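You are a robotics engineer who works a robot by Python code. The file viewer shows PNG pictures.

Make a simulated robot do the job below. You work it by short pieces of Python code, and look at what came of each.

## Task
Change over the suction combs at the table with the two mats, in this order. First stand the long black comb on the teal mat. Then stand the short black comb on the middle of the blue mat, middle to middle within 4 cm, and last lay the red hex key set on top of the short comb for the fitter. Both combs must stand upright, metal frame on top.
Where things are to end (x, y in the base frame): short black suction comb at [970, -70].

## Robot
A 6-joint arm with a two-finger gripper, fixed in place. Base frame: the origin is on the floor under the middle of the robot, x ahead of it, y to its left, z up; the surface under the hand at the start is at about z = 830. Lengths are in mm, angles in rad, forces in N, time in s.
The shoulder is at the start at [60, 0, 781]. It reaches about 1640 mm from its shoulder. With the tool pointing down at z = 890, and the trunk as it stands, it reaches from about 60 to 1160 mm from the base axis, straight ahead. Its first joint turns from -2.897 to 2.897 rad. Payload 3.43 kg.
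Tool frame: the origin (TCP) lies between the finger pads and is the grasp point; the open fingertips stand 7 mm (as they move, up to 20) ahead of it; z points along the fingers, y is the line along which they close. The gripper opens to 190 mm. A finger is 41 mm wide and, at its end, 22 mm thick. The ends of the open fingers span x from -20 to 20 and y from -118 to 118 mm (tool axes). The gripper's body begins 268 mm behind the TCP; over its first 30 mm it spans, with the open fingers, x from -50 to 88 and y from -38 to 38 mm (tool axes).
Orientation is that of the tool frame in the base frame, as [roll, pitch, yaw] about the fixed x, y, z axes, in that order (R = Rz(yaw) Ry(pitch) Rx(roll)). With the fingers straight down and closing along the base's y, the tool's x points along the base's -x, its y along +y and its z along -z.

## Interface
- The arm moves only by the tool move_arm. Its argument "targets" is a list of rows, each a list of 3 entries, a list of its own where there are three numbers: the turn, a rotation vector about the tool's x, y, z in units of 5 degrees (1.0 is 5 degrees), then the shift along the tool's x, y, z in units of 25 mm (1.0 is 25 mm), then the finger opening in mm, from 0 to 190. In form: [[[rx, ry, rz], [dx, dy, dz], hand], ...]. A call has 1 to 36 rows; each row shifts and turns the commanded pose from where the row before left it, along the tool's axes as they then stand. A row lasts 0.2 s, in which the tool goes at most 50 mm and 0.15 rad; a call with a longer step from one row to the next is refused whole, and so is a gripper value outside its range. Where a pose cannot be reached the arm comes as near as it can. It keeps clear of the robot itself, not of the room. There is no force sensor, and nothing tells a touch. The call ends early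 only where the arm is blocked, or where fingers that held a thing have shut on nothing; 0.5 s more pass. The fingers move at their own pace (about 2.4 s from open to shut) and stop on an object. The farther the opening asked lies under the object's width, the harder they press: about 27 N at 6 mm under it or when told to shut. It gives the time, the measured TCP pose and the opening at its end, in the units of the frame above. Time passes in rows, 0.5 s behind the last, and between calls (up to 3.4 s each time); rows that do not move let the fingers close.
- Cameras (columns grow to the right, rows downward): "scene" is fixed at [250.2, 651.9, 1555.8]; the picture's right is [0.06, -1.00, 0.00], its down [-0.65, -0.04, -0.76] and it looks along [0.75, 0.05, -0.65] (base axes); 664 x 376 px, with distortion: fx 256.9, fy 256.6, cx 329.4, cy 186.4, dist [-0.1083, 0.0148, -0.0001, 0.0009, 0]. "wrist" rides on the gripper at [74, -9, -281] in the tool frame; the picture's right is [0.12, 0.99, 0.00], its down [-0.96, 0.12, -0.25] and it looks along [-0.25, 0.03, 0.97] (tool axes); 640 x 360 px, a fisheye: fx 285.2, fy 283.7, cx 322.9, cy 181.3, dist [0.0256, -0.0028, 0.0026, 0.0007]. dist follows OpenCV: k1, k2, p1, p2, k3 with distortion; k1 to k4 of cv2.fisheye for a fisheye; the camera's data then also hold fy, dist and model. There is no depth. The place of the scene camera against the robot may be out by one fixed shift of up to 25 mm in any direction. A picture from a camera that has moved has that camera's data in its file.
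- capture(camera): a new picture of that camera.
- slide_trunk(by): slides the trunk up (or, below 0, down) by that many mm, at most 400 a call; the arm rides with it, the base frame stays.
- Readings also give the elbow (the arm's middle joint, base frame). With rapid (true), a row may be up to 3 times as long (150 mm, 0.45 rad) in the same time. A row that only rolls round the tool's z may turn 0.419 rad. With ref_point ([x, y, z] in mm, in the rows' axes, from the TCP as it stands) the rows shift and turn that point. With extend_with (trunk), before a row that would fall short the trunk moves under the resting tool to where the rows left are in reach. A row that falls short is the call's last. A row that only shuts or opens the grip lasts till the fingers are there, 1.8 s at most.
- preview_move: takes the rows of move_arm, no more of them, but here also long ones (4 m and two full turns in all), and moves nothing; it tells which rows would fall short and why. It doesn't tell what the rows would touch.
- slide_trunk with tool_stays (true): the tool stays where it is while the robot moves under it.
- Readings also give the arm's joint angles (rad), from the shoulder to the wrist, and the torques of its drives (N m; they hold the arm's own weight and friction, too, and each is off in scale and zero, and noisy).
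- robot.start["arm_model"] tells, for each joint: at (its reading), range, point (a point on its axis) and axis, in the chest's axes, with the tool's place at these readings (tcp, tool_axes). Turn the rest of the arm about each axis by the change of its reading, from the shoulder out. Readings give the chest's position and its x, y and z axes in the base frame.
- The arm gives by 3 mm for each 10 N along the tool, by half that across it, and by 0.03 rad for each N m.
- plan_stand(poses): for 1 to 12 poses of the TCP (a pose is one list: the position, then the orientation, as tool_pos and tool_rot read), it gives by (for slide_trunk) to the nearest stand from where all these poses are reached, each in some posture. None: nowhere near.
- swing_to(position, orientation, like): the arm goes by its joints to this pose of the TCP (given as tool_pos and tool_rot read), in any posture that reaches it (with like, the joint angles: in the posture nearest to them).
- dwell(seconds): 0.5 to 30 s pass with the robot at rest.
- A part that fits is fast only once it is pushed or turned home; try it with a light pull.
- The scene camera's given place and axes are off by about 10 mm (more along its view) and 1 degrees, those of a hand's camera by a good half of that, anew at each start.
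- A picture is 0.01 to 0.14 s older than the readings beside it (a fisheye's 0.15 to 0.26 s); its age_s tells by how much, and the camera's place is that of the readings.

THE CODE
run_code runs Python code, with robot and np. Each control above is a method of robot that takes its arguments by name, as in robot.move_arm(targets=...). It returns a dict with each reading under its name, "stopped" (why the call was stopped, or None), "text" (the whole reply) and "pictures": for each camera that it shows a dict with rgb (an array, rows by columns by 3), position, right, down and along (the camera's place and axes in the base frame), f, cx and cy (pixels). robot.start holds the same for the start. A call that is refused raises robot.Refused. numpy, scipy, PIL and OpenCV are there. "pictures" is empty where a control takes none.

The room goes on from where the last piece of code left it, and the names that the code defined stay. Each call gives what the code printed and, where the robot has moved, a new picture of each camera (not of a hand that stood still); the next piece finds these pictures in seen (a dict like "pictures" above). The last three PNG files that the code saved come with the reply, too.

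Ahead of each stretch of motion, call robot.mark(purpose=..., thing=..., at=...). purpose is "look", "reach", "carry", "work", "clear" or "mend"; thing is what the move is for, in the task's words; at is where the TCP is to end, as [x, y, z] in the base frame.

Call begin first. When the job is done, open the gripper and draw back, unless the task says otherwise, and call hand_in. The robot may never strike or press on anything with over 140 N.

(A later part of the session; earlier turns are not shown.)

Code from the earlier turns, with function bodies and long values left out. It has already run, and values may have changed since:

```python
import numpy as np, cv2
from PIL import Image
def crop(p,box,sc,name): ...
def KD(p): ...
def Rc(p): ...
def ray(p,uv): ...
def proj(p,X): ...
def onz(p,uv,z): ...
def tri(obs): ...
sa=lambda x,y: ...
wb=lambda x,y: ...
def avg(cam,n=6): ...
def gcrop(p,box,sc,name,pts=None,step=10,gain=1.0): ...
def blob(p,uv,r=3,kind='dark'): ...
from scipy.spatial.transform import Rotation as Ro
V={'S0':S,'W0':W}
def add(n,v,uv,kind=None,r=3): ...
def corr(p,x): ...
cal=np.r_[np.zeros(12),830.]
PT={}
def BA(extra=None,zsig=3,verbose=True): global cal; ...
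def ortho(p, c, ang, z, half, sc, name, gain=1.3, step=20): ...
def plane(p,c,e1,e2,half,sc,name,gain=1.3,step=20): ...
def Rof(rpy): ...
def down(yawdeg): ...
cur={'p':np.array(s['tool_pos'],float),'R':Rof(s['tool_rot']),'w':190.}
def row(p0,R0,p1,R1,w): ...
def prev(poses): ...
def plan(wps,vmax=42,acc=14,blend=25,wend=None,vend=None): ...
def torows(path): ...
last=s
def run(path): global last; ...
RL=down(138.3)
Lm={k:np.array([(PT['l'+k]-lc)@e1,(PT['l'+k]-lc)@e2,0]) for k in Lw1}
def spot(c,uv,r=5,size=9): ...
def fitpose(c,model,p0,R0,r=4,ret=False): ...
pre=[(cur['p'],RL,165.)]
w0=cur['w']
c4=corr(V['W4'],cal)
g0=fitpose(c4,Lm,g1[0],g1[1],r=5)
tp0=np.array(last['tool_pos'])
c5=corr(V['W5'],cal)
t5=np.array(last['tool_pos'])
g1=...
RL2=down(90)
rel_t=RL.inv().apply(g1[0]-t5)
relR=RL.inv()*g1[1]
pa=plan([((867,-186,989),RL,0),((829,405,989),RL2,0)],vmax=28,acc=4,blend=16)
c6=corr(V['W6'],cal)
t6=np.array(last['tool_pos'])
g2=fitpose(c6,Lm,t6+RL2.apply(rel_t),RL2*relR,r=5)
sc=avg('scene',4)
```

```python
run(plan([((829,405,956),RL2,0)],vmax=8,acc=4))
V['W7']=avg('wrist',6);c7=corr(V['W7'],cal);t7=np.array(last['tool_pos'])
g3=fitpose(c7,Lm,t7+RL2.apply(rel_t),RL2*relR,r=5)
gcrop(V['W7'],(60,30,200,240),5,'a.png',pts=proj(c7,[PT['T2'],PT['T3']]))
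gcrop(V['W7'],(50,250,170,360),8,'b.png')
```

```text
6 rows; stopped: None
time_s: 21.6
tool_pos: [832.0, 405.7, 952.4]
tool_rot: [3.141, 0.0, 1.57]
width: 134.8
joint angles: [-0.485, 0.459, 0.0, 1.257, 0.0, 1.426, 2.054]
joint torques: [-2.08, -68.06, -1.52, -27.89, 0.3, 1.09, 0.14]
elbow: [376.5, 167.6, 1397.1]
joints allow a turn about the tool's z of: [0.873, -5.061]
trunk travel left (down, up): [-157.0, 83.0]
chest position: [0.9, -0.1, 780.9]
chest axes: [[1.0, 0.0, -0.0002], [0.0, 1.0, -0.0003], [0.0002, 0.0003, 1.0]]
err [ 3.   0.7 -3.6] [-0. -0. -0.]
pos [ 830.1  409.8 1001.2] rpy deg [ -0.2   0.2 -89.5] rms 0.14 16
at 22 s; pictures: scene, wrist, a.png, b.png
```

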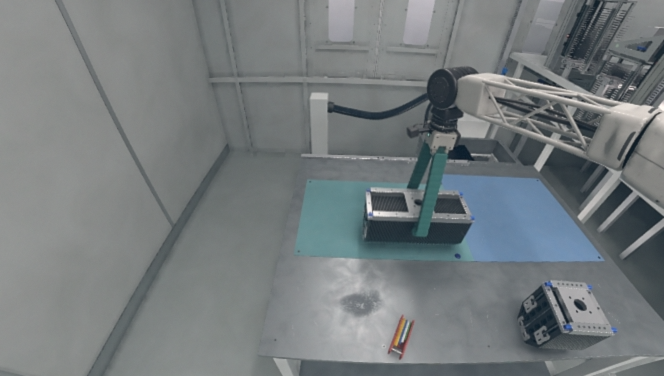

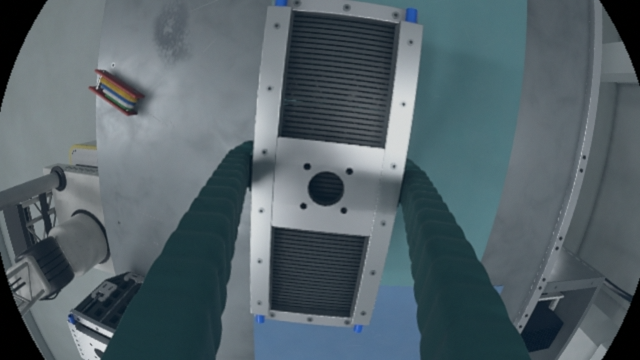

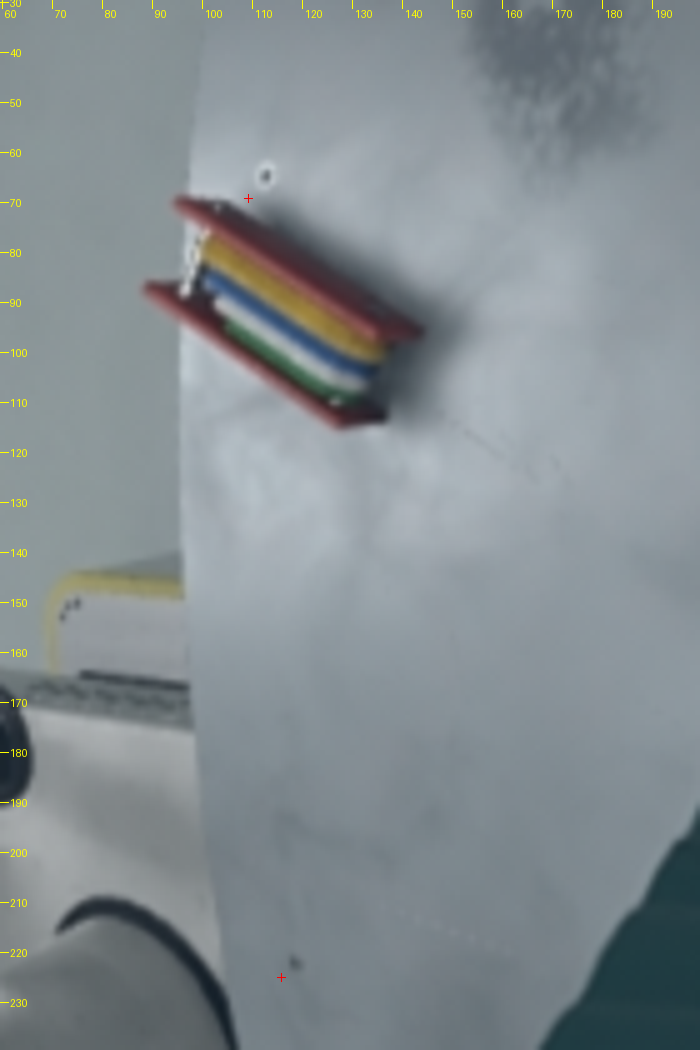

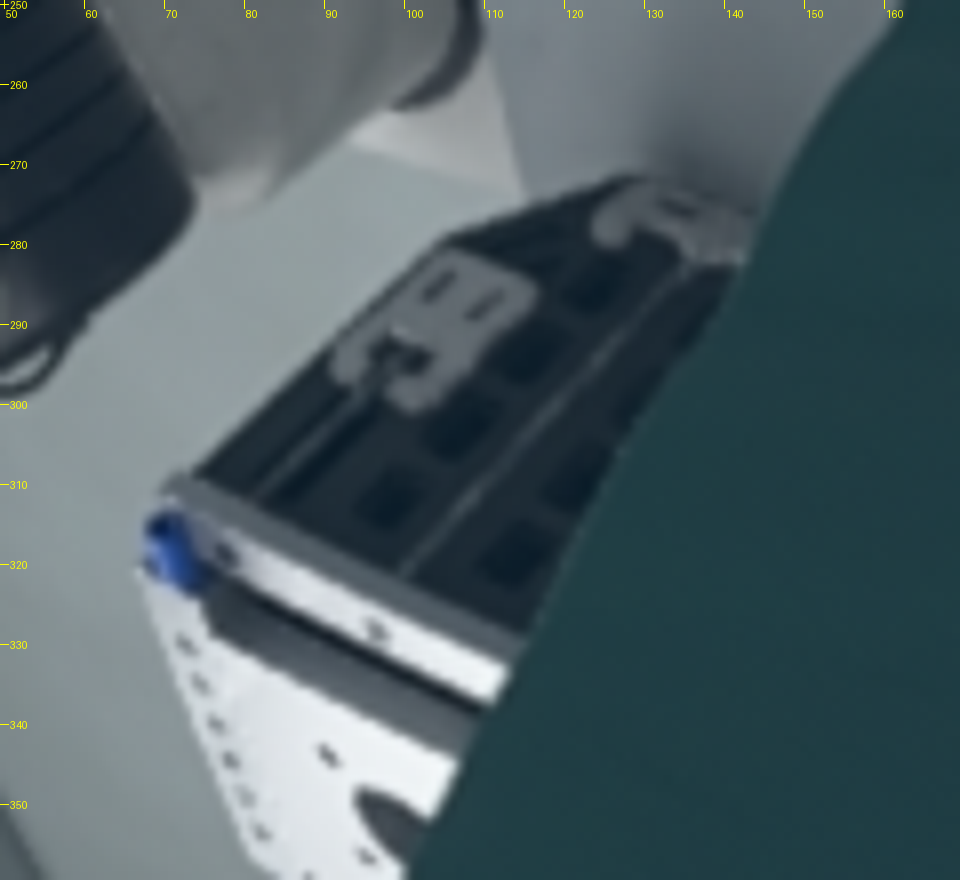

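```python
add('T2','W7',spot(V['W7'],(112.8,64.6),2,5));add('T3','W7',spot(V['W7'],(118.5,222),2,5))
add('sh4','W7',spot(V['W7'],(90.6,343.8),2,7));add('sh3','W7',(95.4,356.6))
add('T2','W6',spot(V['W6'],(119,65),2,5));add('T3','W6',spot(V['W6'],(123,217),3,5))
for v in('W2','W3','W4','W5'):
    c=corr(V[v],cal)
    for n in('Tb1','Tb2'):
        u=proj(c,PT[n])[0];q=spot(c,u,3);print(v,n,u,q)
        if n=='Tb1' or v=='W3': add(n,v,q)
C=BA()
```

```text
W2 Tb1 [216.8 134.2] [217.5 133.6]
W2 Tb2 [366.  321.9] [367.9 320.4]
W3 Tb1 [225. 132.] [226.5 130.2]
W3 Tb2 [365.  308.5] [367.2 306.3]
W4 Tb1 [207.8 135.3] [208.4 134.4]
W4 Tb2 [368.4 330.6] [370.2 328.9]
W5 Tb1 [210.2 135.8] [209.9 135.7]
W5 Tb2 [369.1 330.3] [370.6 330.7]
scene [-7.6 10.1  1.1] [0.15, 1.12, 0.08] wrist [0.7 6.4 2.7] [-0.91, -0.73, 0.13] z 830.6 cost 26.369154023241848
T1 [460.5 808.1 830.7] {'S0': [-0.0, 0.1], 'W0': [-0.0, 0.1]}
T2 [460.  523.8 830.2] {'S0': [-0.2, -0.1], 'W0': [0.2, 0.1], 'W7': [0.1, 0.0], 'W6': [-0.3, 0.2]}
T3 [460.3 239.5 830.7] {'S0': [0.2, -0.3], 'W0': [0.2, -0.4], 'W7': [-0.2, 0.0], 'W6': [0.6, -0.1]}
Tteal1 [745.4 783.9 830.9] {'S0': [-0.3, 0.0], 'W0': [-0.3, -0.0]}
Tdisc [750.4 242.5 830.7] {'S0': [0.0, 0.1], 'W0': [0.0, 0.1]}
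Tb1 [ 745.9 -316.9  830.9] {'S0': [-0.2, 0.1], 'W0': [-0.1, -0.2], 'W1': [-0.1, 0.1], 'W2': [-0.0, -0.0], 'W3': [-0.0, 0.1], 'W4': [-0.0, 0.0], 'W5': [0.2, -0.1]}
Tb2 [1197.  -317.7  830.6] {'S0': [0.0, 0.0], 'W0': [0.1, 0.1], 'W1': [0.3, -0.2], 'W3': [-0.3, 0.2]}
Tbc [1211.   187.5  830.5] {'S0': [-0.1, 0.1], 'W0': [-0.2, 0.3], 'W1': [-0.0, -0.2]}
Tbt [730.8 191.3 830.4] {'S0': [0.8, 0.2], 'W0': [0.4, 0.3]}
s++ [553.6 116.5 993.3] {'S0': [-0.0, -0.0], 'W0': [-0.0, -0.0]}
s+- [541.7   3.7 995.8] {'S0': [-0.3, -0.1], 'W0': [-0.2, -0.2]}
s-+ [444.7 128.  994.2] {'S0': [-0.1, -0.0], 'W0': [-0.0, -0.0]}
s-- [433.1  14.1 995.1] {'S0': [-0.2, -0.0], 'W0': [-0.2, -0.2]}
sh1 [513.2  83.  998.5] {'S0': [0.1, 0.0], 'W0': [0.1, 0.1]}
sh2 [509.5  46.4 996.9] {'S0': [0.1, 0.0], 'W0': [0.0, 0.0]}
sh3 [474.4  51.4 999.2] {'S0': [0.1, -0.1], 'W0': [0.1, -0.1], 'W7': [0.1, -0.0]}
sh4 [478.1  86.2 999.3] {'S0': [-0.2, 0.1], 'W0': [-0.3, 0.1], 'W7': [-0.2, -0.1]}
lr1 [ 808.1  -65.5 1001.5] {'W1': [-0.0, -0.0], 'W0': [0.2, 0.1], 'S1': [0.3, -0.0]}
lr2 [ 847.3 -101.  1001.4] {'W1': [-0.0, -0.0], 'W0': [-0.0, 0.1], 'S1': [-0.0, 0.0]}
lr3 [ 886.7 -136.5 1001.7] {'W1': [-0.1, -0.1], 'W0': [-0.0, 0.2], 'S1': [-0.1, 0.0]}
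lr4 [ 926.1 -171.6 1001.7] {'W1': [-0.1, -0.1], 'W0': [-0.0, 0.1], 'S1': [-0.2, -0.1]}
lr5 [ 965.7 -207.1 1001.1] {'W1': [-0.1, -0.0], 'W0': [-0.0, 0.0], 'S1': [-0.1, -0.1]}
lr6 [1004.8 -242.3 1001.5] {'W1': [-0.0, -0.0], 'W0': [0.0, 0.1]}
lq1 [ 735.4 -147.  1001.7] {'W1': [0.0, -0.0], 'W0': [-0.0, 0.1], 'S1': [0.0, 0.1]}
lq2 [ 774.6 -182.1 1002.2] {'W1': [0.0, 0.0], 'W0': [-0.0, 0.1], 'S1': [0.1, 0.1]}
lq3 [ 813.9 -217.6 1001.6] {'W1': [0.1, 0.0], 'W0': [-0.1, -0.1], 'S1': [-0.0, -0.0]}
lq4 [ 853.2 -252.8 1001.5] {'W1': [0.1, 0.0], 'W0': [0.0, 0.1], 'S1': [0.2, 0.2]}
lq5 [ 892.7 -288.2 1001.4] {'W1': [0.1, 0.0], 'W0': [-0.1, -0.1], 'S1': [0.1, 0.2]}
lq6 [ 931.7 -323.2 1002. ] {'W1': [0.0, 0.0], 'W0': [-0.0, -0.1], 'S1': [0.0, -0.0]}
lh1 [ 844.9 -195.8 1001. ] {'W1': [-0.0, -0.0], 'W0': [0.0, 0.0], 'S1': [-0.0, -0.0]}
lh2 [ 868.3 -169.5 1000.7] {'W1': [-0.0, 0.0], 'W0': [0.0, -0.2], 'S1': [-0.1, -0.2]}
lh3 [ 895.  -193.1 1000.8] {'W1': [0.1, 0.1], 'W0': [0.1, -0.3], 'S1': [0.2, -0.0]}
lh4 [ 871.3 -219.6 1000.9] {'W1': [-0.1, -0.0], 'W0': [0.2, -0.1], 'S1': [-0.0, -0.3]}
at 22 s; pictures: none, as the robot has not moved
```

```python
RS=down(84)
robot.mark(purpose='clear',thing='long black comb',at=[830,405,1035])
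pre=[(cur['p'],RL2,168.)]
cur['w']=168.
pa=plan([((829,405,1035),RL2,168)],vmax=35,acc=14)
run(pre+pa)
robot.mark(purpose='reach',thing='short black comb',at=[494,67,955])
run(plan([((790,366,1050),down(89.3),168),((493,67,1042),RS,168)],vmax=45))
V['W8']=avg('wrist',6);c8=corr(V['W8'],cal)
V['S8']=avg('scene',6)
ortho(c8,(494,67),84,1001,(100,100),4,'a.png',gain=1,step=10)
gcrop(V['S8'],(340,150,520,280),6,'b.png',gain=1.2)
```

```text
6 rows; stopped: None
time_s: 23.8
tool_pos: [830.1, 405.5, 1028.4]
tool_rot: [3.139, 0.0, 1.57]
width: 167.9
joint angles: [-0.485, 0.459, 0.0, 1.11, 0.0, 1.571, 2.056]
joint torques: [-1.67, -61.8, -1.09, -17.01, -0.3, -0.17, -0.31]
elbow: [376.5, 167.6, 1397.1]
joints allow a turn about the tool's z of: [0.873, -5.061]
trunk travel left (down, up): [-157.0, 83.0]
chest position: [0.7, -0.1, 780.7]
chest axes: [[1.0, 0.0, -0.0001], [0.0, 1.0, -0.0002], [0.0001, 0.0002, 1.0]]
err [ 1.1  0.5 -6.6] [-0.  -0.1 -0. ]
14 rows; stopped: None
time_s: 27.0
tool_pos: [493.6, 67.9, 1037.5]
tool_rot: [3.132, -0.003, 1.46]
width: 167.9
joint angles: [-0.155, -0.178, 0.0, 1.906, 0.0, 1.405, 1.834]
joint torques: [-2.64, -12.16, -1.72, -16.38, -0.33, -0.14, -0.29]
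elbow: [-16.7, -11.1, 1488.0]
joints allow a turn about the tool's z of: [1.047, -4.712]
trunk travel left (down, up): [-157.0, 83.0]
chest position: [0.8, -0.3, 780.7]
chest axes: [[1.0, 0.0, -0.0001], [0.0, 1.0, 0.0], [0.0001, 0.0, 1.0]]
err [ 0.6  0.9 -4.5] [ 0.1 -0.6 -0.3]
at 27 s; pictures: scene, wrist, a.png, b.png
```

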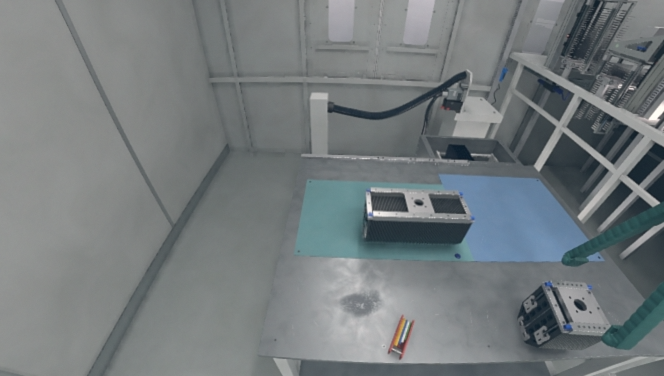

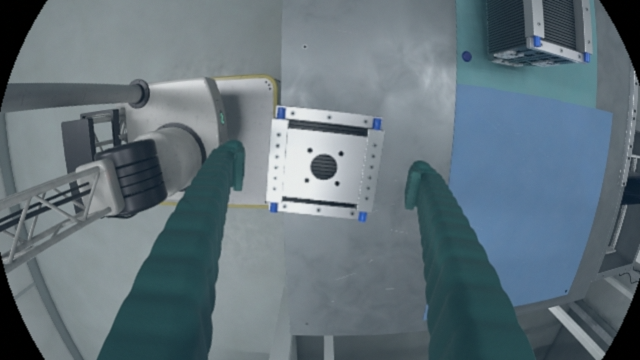

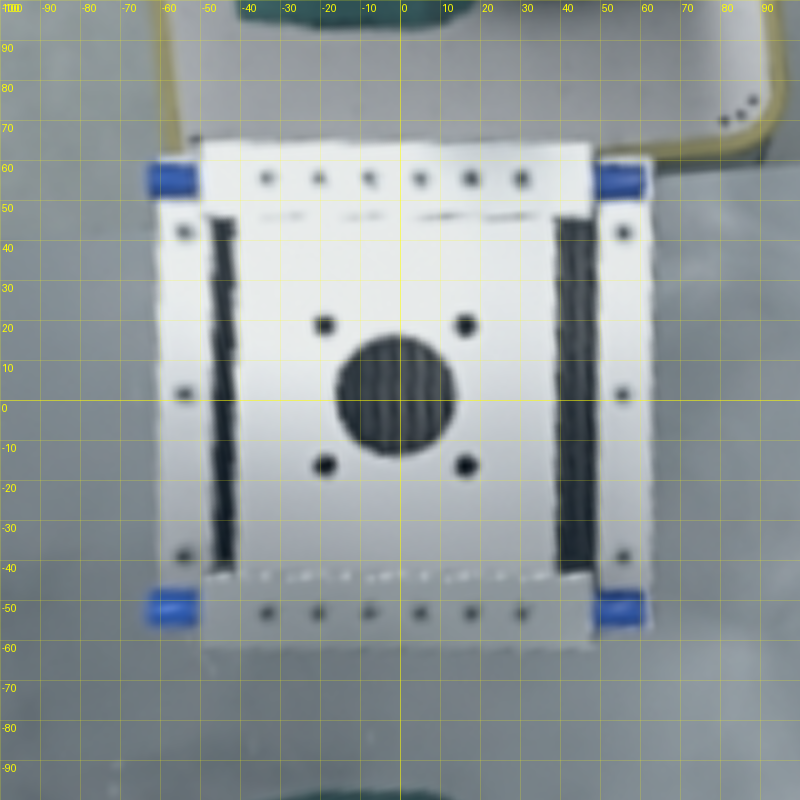

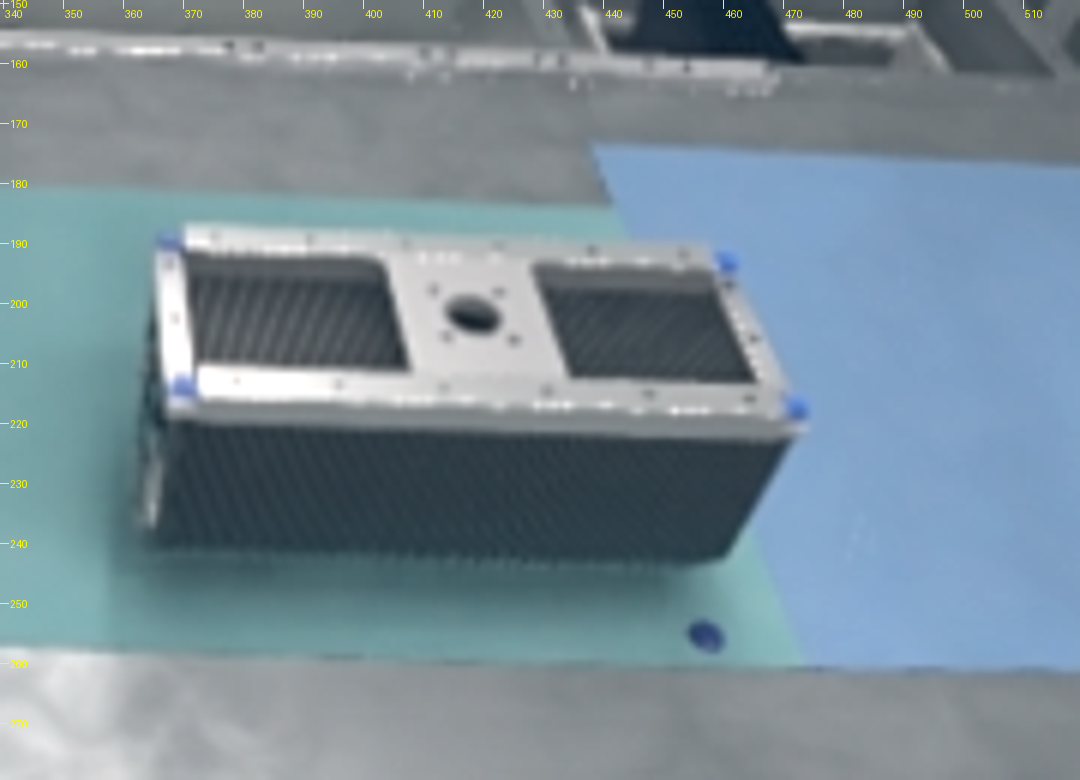

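```python
cur['p']=cur['p']+[0.7,0.7,-4.0]
Sm={}
for i,x in enumerate(np.linspace(-31.8,31.8,6)):
    Sm['a%d'%i]=np.array([x,54.4,0]);Sm['b%d'%i]=np.array([x,-54.4,0])
for i,(x,y) in enumerate([(1,1),(1,-1),(-1,1),(-1,-1)]):Sm['h%d'%i]=np.array([17.6*x,17.6*y,0])
h0=fitpose(c8,Sm,np.array([492.7,65.9,1001]),Ro.from_euler('z',84,degrees=True),r=3)
robot.mark(purpose='reach',thing='short black comb',at=[493,66,954])
pa=plan([((493,66.2,954),RS,165)],vmax=26,acc=12)
run(pa+[(pa[-1][0],RS,0.)])
V['W9']=avg('wrist',4);c9=corr(V['W9'],cal);t9=np.array(last['tool_pos'])
h1=fitpose(c9,Sm,h0[0],h0[1],r=4);print('rel',h1[0]-t9)
```

```text
pos [ 492.8   65.7 1000.5] rpy deg [ 0.2  0.5 83.9] rms 0.08 16
7 rows; stopped: None
time_s: 29.9
tool_pos: [493.8, 67.0, 955.9]
tool_rot: [3.137, 0.005, 1.464]
width: 139.5
joint angles: [-0.157, -0.157, 0.0, 2.051, -0.005, 1.246, 1.836]
joint torques: [-2.82, -13.13, -1.23, -15.17, -0.49, -2.24, -0.16]
elbow: [-2.6, -12.7, 1487.3]
joints allow a turn about the tool's z of: [1.047, -4.712]
trunk travel left (down, up): [-157.0, 83.0]
chest position: [0.6, -0.2, 780.6]
chest axes: [[1.0, 0.0, 0.0002], [0.0, 1.0, 0.0], [-0.0002, 0.0, 1.0]]
err [0.8 0.8 1.9] [-0.3 -0.2 -0.1]
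pos [ 495.    67.7 1000.2] rpy deg [ 0.   0.3 84.4] rms 0.16 16
rel [ 1.2  0.7 44.3]
at 30 s; pictures: scene, wrist
```

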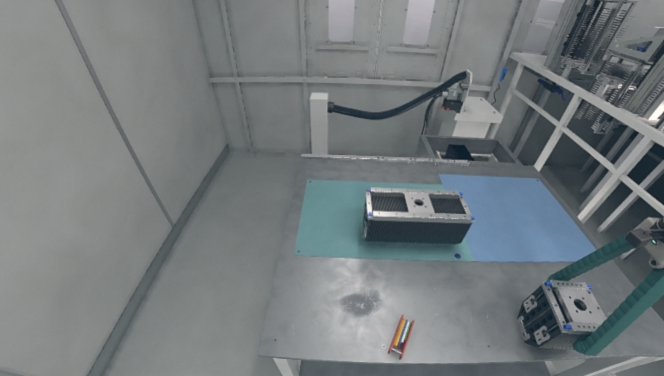

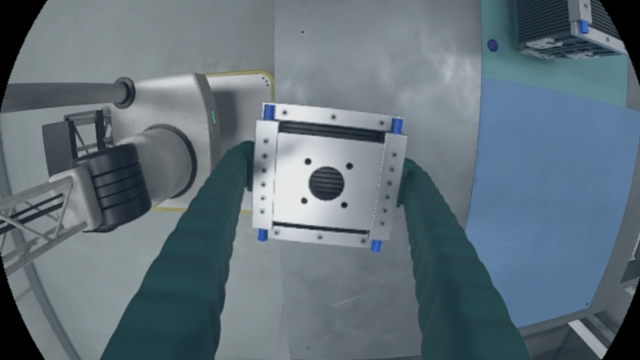

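```python
robot.mark(purpose='carry',thing='short black comb',at=[970,-70,956])
run(plan([((494,66,988),RS,0)],vmax=14,acc=6))
w=corr(avg('wrist',2),cal);t=np.array(last['tool_pos'])
h2=fitpose(w,Sm,h1[0]+t-t9,h1[1],r=4);print('rel',h2[0]-t)
RS2=down(90)
if last['stopped'] is None and last['width']>130 and np.linalg.norm((h2[0]-t)-(h1[0]-t9))<5:
    run(plan([((969,-70.5,988),RS2,0)],vmax=36,acc=7))
    V['W10']=avg('wrist',4);w=corr(V['W10'],cal);t10=np.array(last['tool_pos'])
    h3=fitpose(w,Sm,h2[0]+t10-t,RS2*RS.inv()*h2[1],r=4);print('rel',h3[0]-t10)
```

```text
5 rows; stopped: None
time_s: 31.2
tool_pos: [494.9, 66.2, 989.1]
tool_rot: [3.139, 0.005, 1.464]
width: 139.5
joint angles: [-0.157, -0.166, 0.0, 1.99, -0.005, 1.314, 1.838]
joint torques: [-2.57, -20.99, -1.31, -26.95, -0.28, -0.25, -0.41]
elbow: [-8.2, -12.4, 1487.7]
joints allow a turn about the tool's z of: [1.047, -4.712]
trunk travel left (down, up): [-157.0, 83.0]
chest position: [0.9, -0.2, 780.6]
chest axes: [[1.0, 0.0, -0.0003], [0.0, 1.0, -0.0001], [0.0003, 0.0001, 1.0]]
err [0.9 0.2 1.1] [-0.3 -0.1 -0.1]
pos [ 494.9   68.5 1034.1] rpy deg [-0.   0.  84.3] rms 0.16 16
rel [-0.   2.3 45. ]
19 rows; stopped: None
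time_s: 36.2
tool_pos: [968.2, -73.2, 991.4]
tool_rot: [3.139, 0.007, 1.565]
width: 139.5
joint angles: [0.077, 0.525, 0.0, 1.066, -0.005, 1.548, 1.499]
joint torques: [-1.66, -85.04, -1.74, -27.38, -0.54, 0.0, -0.26]
elbow: [454.2, -31.8, 1372.6]
joints allow a turn about the tool's z of: [1.396, -4.363]
trunk travel left (down, up): [-157.0, 83.0]
chest position: [1.2, -0.3, 780.6]
chest axes: [[1.0, 0.0, -0.0007], [0.0, 1.0, 0.0], [0.0007, 0.0, 1.0]]
err [-0.8 -2.7  3.4] [-0.4 -0.1 -0.3]
pos [ 967.5  -70.5 1036.3] rpy deg [ 0.1  0.1 90.2] rms 0.18 16
rel [-0.7  2.7 44.9]
at 36 s; pictures: scene, wrist
```

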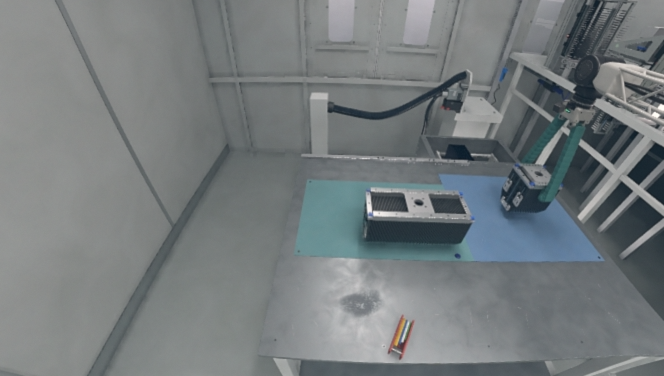

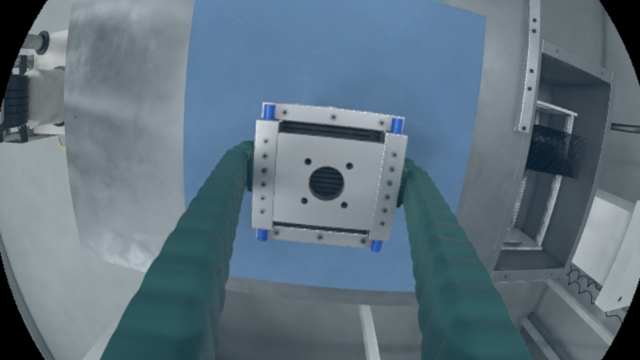

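```python
run(plan([((970.5,-70.5,950.5),RS2,0)],vmax=12,acc=6,vend=4))
V['W11']=avg('wrist',4);w=corr(V['W11'],cal);t11=np.array(last['tool_pos'])
h4=fitpose(w,Sm,h3[0]+t11-t10,h3[1],r=4);print('rel',h4[0]-t11)
# hex key set from earlier views
hk={'A-':{'S0':(389,352.5),'W0':(412.6,74.3),'W7':(95,69.7)},'B-':{'S0':(400.3,358.5),'W0':(401.4,66),'W7':(88.7,87)},
    'A+':{'S0':(402.5,314.5),'W0':(388.8,111.8),'W7':(134.5,96.5)},'B+':{'S0':(413.5,319.8),'W0':(376.5,104),'W7':(127.5,114.6)}}
H={}
for k,o in hk.items():
    H[k],e=tri([(C[v],np.array(u)) for v,u in o.items()]);print(k,H[k],e)
hc=np.mean(list(H.values()),0);d=H['A+']+H['B+']-H['A-']-H['B-'];ha=np.degrees(np.arctan2(d[1],d[0]));print(hc,ha,np.linalg.norm(d)/2)
ortho(C['W0'],hc,ha,hc[2],(80,50),5,'a.png',step=10);ortho(C['S0'],hc,ha,hc[2],(80,50),5,'b.png',step=10);ortho(C['W7'],hc,ha,hc[2],(80,50),5,'c.png',step=10)
```

```text
6 rows; stopped: None
time_s: 37.6
tool_pos: [970.9, -70.7, 956.9]
tool_rot: [3.138, 0.005, 1.566]
width: 139.5
joint angles: [0.075, 0.524, 0.0, 1.134, -0.005, 1.478, 1.501]
joint torques: [-3.63, -78.62, -1.74, -23.21, -1.66, -0.61, -0.19]
elbow: [454.4, -29.2, 1368.3]
joints allow a turn about the tool's z of: [1.396, -4.363]
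trunk travel left (down, up): [-157.0, 83.0]
chest position: [1.1, -0.3, 780.9]
chest axes: [[1.0, 0.0, -0.0005], [0.0, 1.0, 0.0], [0.0005, 0.0, 1.0]]
err [ 0.4 -0.2  6.4] [-0.3 -0.2 -0.3]
pos [ 970.1  -69.2 1002. ] rpy deg [-0.2  0.  90.3] rms 0.18 16
rel [-0.8  1.5 45.1]
A- [439.2 515.1 851.8] [array([ 0.2, -0.4]), array([ 0.4, -0.7]), array([0.6, 0.1])]
B- [425.4 487.3 851.5] [array([ 0.6, -0.2]), array([ 0.4, -0.5]), array([ 0.7, -0.4])]
A+ [534.  469.8 857.3] [array([-0. ,  0.1]), array([-0.1,  0.1]), array([-0.1, -0.1])]
B+ [520.5 441.2 856.2] [array([0.1, 0.1]), array([0.3, 0. ]), array([0.1, 0.2])]
[479.8 478.3 854.2] -25.70320474359388 105.48540062697012
at 38 s; pictures: scene, wrist, a.png, b.png, c.png
```

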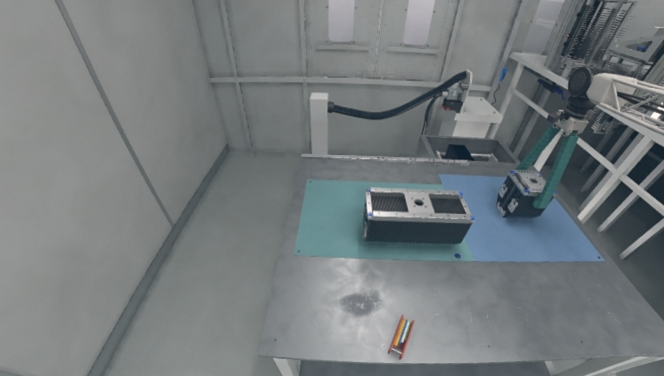

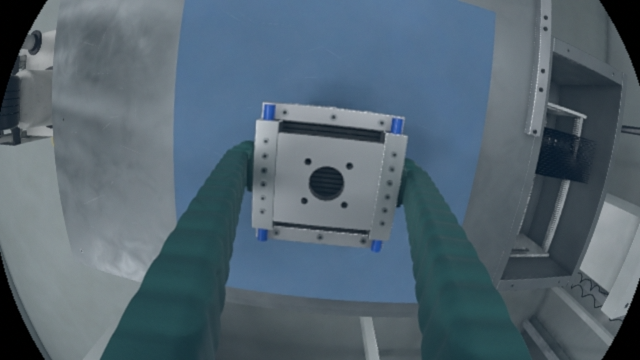

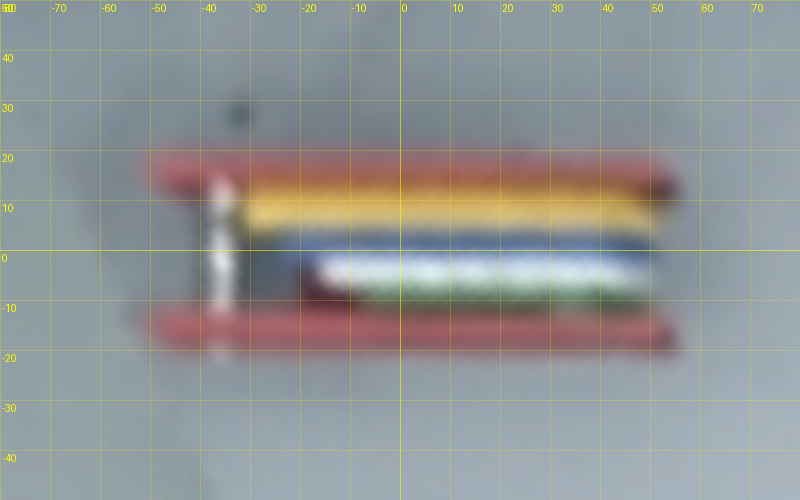

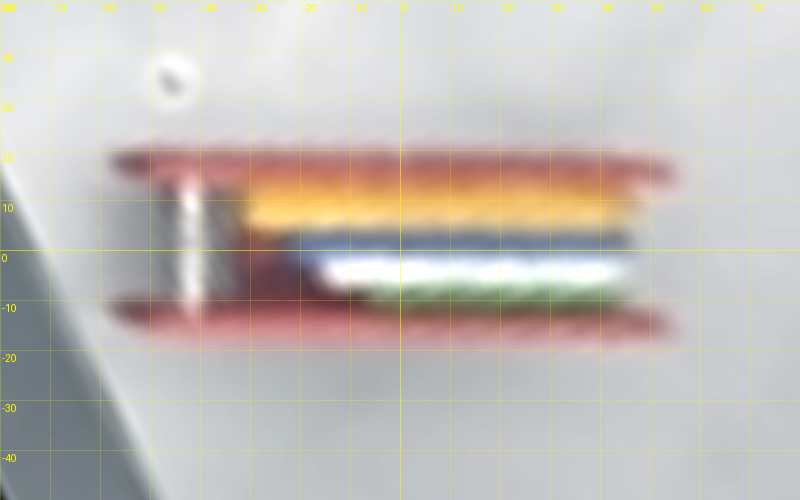

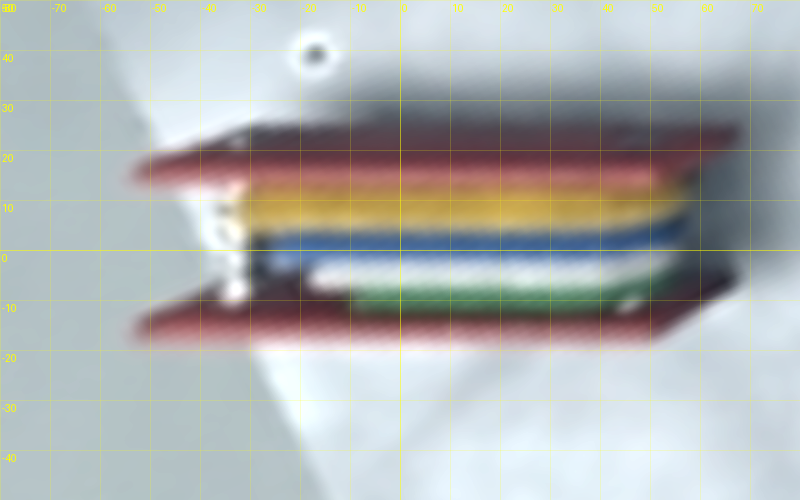

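```python
robot.mark(purpose='clear',thing='short black comb',at=[970,-70,1040])
p1=cur['p']-[0,0,3]
pre=[(p1,RS2,0.),(p1,RS2,168.)]
sv=dict(cur);cur['p']=p1;cur['w']=168.
pa=plan([((970.5,-70.5,1040),RS2,168)],vmax=35,acc=14)
cur.update(sv)
run(pre+pa)
w=corr(avg('wrist',4),cal);h5=fitpose(w,Sm,h4[0],h4[1],r=4)
assert last['tool_pos'][2]>1030 and last['stopped'] is None
RH=down(154.3)
robot.mark(purpose='reach',thing='red hex key set',at=[482,477,854])
run(plan([((900,8,1065),down(99),160),((650,290,1062),down(133),85),((482,477,930),RH,70),((482,477,895),RH,70)],vmax=45,blend=60))
V['W12']=avg('wrist',6);c12=corr(V['W12'],cal)
ortho(c12,hc,ha,855,(80,70),5,'a.png',step=10,gain=1.1)
sc=avg('scene',4);gcrop(sc,(350,270,470,376),8,'b.png')
```

```text
7 rows; stopped: None
time_s: 40.5
tool_pos: [968.0, -69.9, 1044.9]
tool_rot: [3.137, 0.005, 1.572]
width: 167.6
joint angles: [0.073, 0.538, 0.0, 0.939, -0.005, 1.66, 1.494]
joint torques: [-2.4, -67.9, -1.37, -17.11, -0.47, -0.13, -0.27]
elbow: [459.4, -29.9, 1364.0]
joints allow a turn about the tool's z of: [1.396, -4.363]
trunk travel left (down, up): [-157.0, 83.0]
chest position: [0.8, -0.3, 780.7]
chest axes: [[1.0, 0.0, -0.0002], [0.0, 1.0, 0.0], [0.0002, 0.0, 1.0]]
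err [-2.5  0.6  4.9] [-0.3 -0.3  0.1]
pos [ 969.7  -70.4 1000.8] rpy deg [-0.6  0.4 90.3] rms 0.09 16
21 rows; stopped: None
time_s: 45.2
tool_pos: [483.7, 475.6, 894.7]
tool_rot: [-3.139, 0.006, 2.69]
width: 71.3
joint angles: [-0.846, 0.147, 0.0, 1.843, -0.007, 1.154, 1.3]
joint torques: [-2.45, -36.73, -0.77, -15.41, -0.5, -0.16, -0.29]
elbow: [159.4, 111.2, 1476.2]
joints allow a turn about the tool's z of: [1.571, -4.189]
trunk travel left (down, up): [-157.0, 83.0]
chest position: [0.7, -0.2, 780.7]
chest axes: [[1.0, 0.0, 0.0], [0.0, 1.0, -0.0002], [0.0, 0.0002, 1.0]]
err [ 1.7 -1.4 -0.3] [-0.3 -0.2 -0.2]
at 45 s; pictures: scene, wrist, a.png, b.png
```

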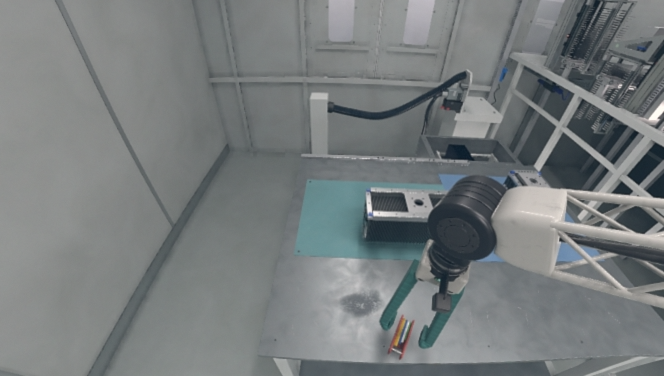

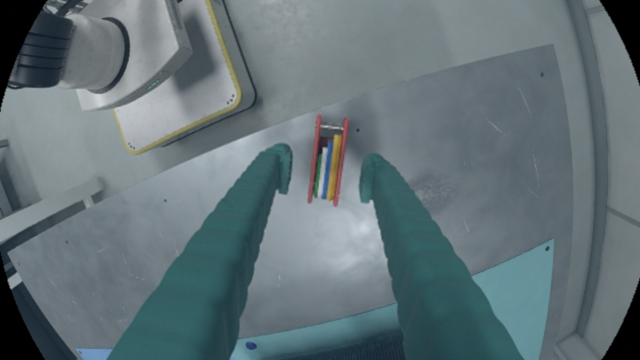

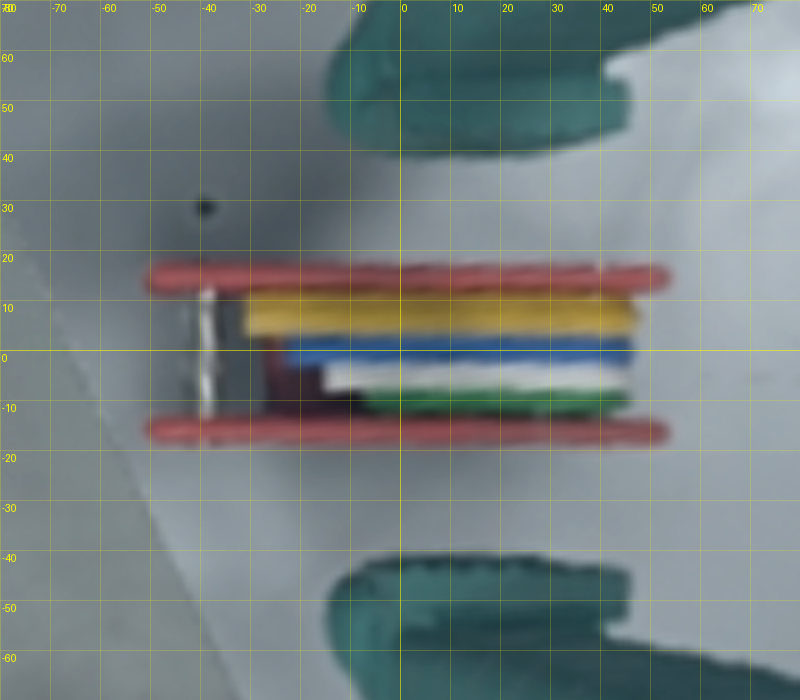

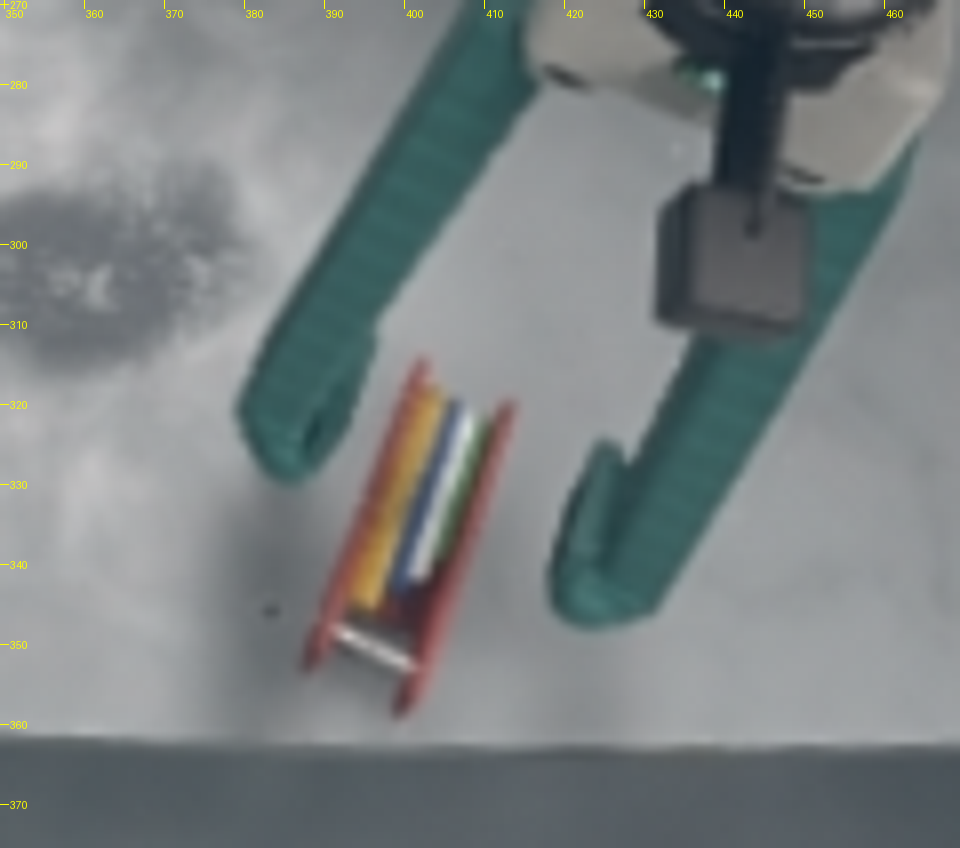

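```python
pa=plan([((482,477,854.5),RH,62)],vmax=18,acc=9)
run(pa+[(pa[-1][0],RH,0.)])
V['W13']=avg('wrist',4);c13=corr(V['W13'],cal);t13=np.array(last['tool_pos'])
assert 30<last['width']<42 and last['stopped'] is None
robot.mark(purpose='carry',thing='red hex key set',at=[972,-70,1025])
RP=down(180)
run(plan([((482,477,915),RH,0),((620,322,1064),down(163),0),((930,-23,1064),down(178.5),0),((972,-70,1040),RP,0)],vmax=44,acc=10,blend=60))
V['W14']=avg('wrist',6);c14=corr(V['W14'],cal);t14=np.array(last['tool_pos'])
ortho(c14,(970,-70),0,1001,(100,100),4,'a.png',step=10,gain=1.0)
sc=avg('scene',6);gcrop(sc,(480,130,580,230),9,'b.png',gain=1.2)
Image.fromarray(np.hstack([V['W13']['rgb'][90:250,260:400],V['W14']['rgb'][90:250,260:400]])).resize((1120,640),Image.BICUBIC).save('c.png')
```

```text
6 rows; stopped: None
time_s: 47.7
tool_pos: [481.8, 477.9, 854.4]
tool_rot: [-3.137, 0.005, 2.691]
width: 35.9
joint angles: [-0.85, 0.168, 0.0, 1.897, -0.007, 1.079, 1.304]
joint torques: [-3.41, -38.12, -1.44, -15.72, -0.46, -0.39, -0.25]
elbow: [171.1, 124.1, 1470.9]
joints allow a turn about the tool's z of: [1.571, -4.189]
trunk travel left (down, up): [-157.0, 83.0]
chest position: [0.7, -0.1, 780.7]
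chest axes: [[1.0, 0.0, 0.0], [0.0, 1.0, -0.0002], [0.0, 0.0002, 1.0]]
err [-0.2  0.9 -0.1] [-0.4 -0.1 -0.1]
24 rows; stopped: None
time_s: 53.0
tool_pos: [971.0, -71.8, 1045.1]
tool_rot: [-3.134, 0.002, 3.141]
width: 35.9
joint angles: [0.075, 0.546, 0.0, 0.922, -0.007, 1.672, -0.075]
joint torques: [-1.54, -68.37, -1.87, -17.83, -0.5, 0.0, -0.29]
elbow: [468.3, -27.7, 1359.1]
joints allow a turn about the tool's z of: [2.967, -2.793]
trunk travel left (down, up): [-157.0, 83.0]
chest position: [0.8, -0.3, 780.7]
chest axes: [[1.0, 0.0, -0.0002], [0.0, 1.0, 0.0], [0.0002, 0.0, 1.0]]
err [-1.  -1.8  5.1] [-0.4 -0.1 -0. ]
at 53 s; pictures: scene, wrist, a.png, b.png, c.png
```

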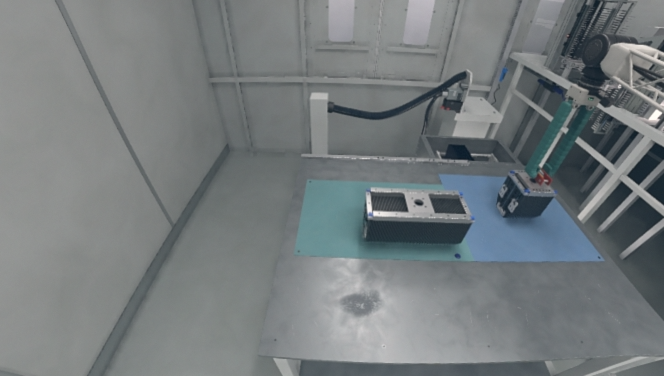

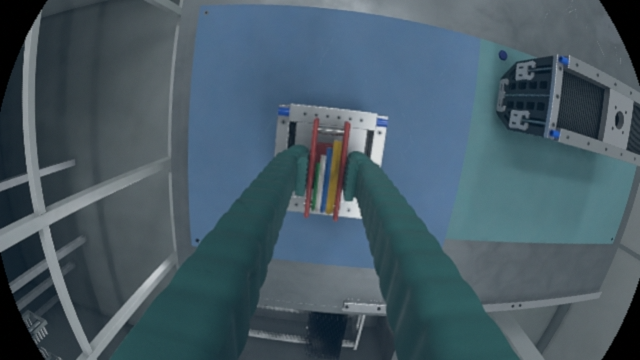

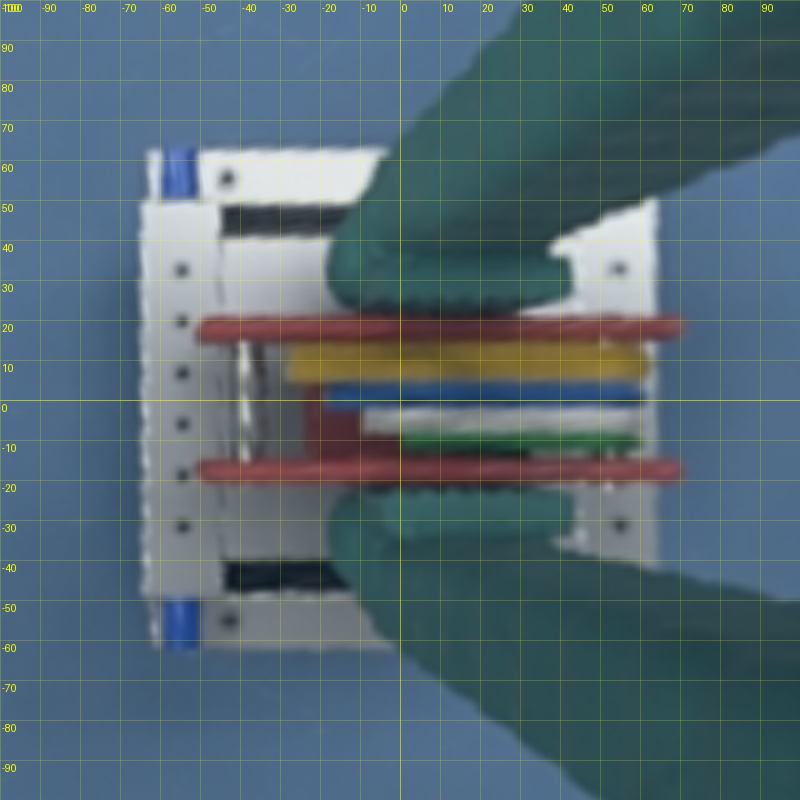

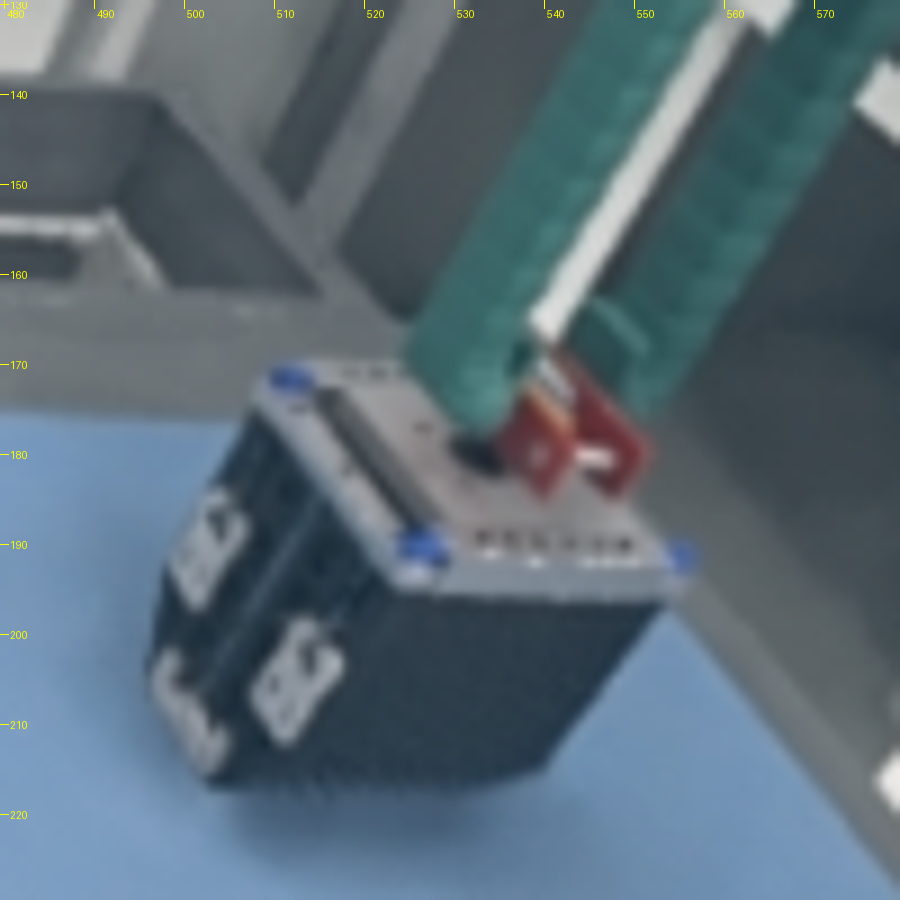

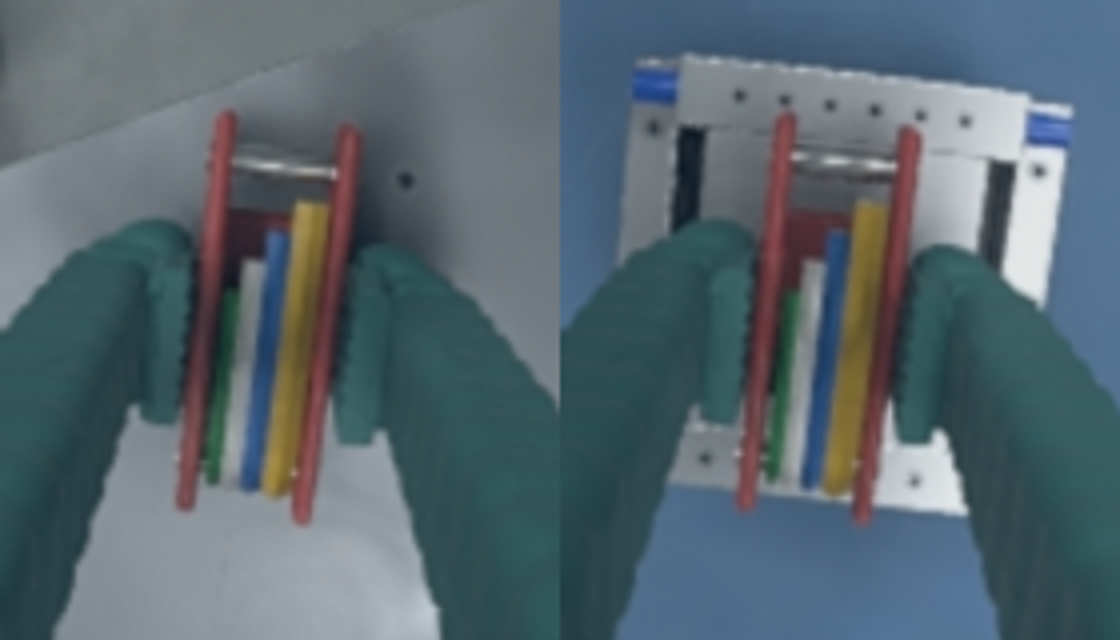

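```python
run(plan([((972,-70,1018.5),RP,0)],vmax=9,acc=5,vend=3))
V['W15']=avg('wrist',4)
sc=avg('scene',6);gcrop(sc,(480,130,580,230),9,'b.png',gain=1.2)
Image.fromarray(np.hstack([V['W14']['rgb'][90:250,260:400],V['W15']['rgb'][90:250,260:400]])).resize((1120,640),Image.BICUBIC).save('c.png')
```

```text
5 rows; stopped: None
time_s: 54.2
tool_pos: [970.1, -71.3, 1025.3]
tool_rot: [-3.136, 0.004, -3.141]
width: 35.9
joint angles: [0.075, 0.536, 0.0, 0.979, -0.005, 1.621, -0.075]
joint torques: [-2.94, -57.45, -2.23, -11.99, -0.55, 0.0, -0.24]
elbow: [460.4, -29.7, 1362.5]
joints allow a turn about the tool's z of: [2.967, -2.793]
trunk travel left (down, up): [-157.0, 83.0]
chest position: [0.6, -0.3, 781.0]
chest axes: [[1.0, 0.0, 0.0002], [0.0, 1.0, -0.0001], [-0.0002, 0.0001, 1.0]]
err [-1.9 -1.3  6.8] [-0.3 -0.2  0. ]
at 54 s; pictures: scene, wrist, b.png, c.png
```

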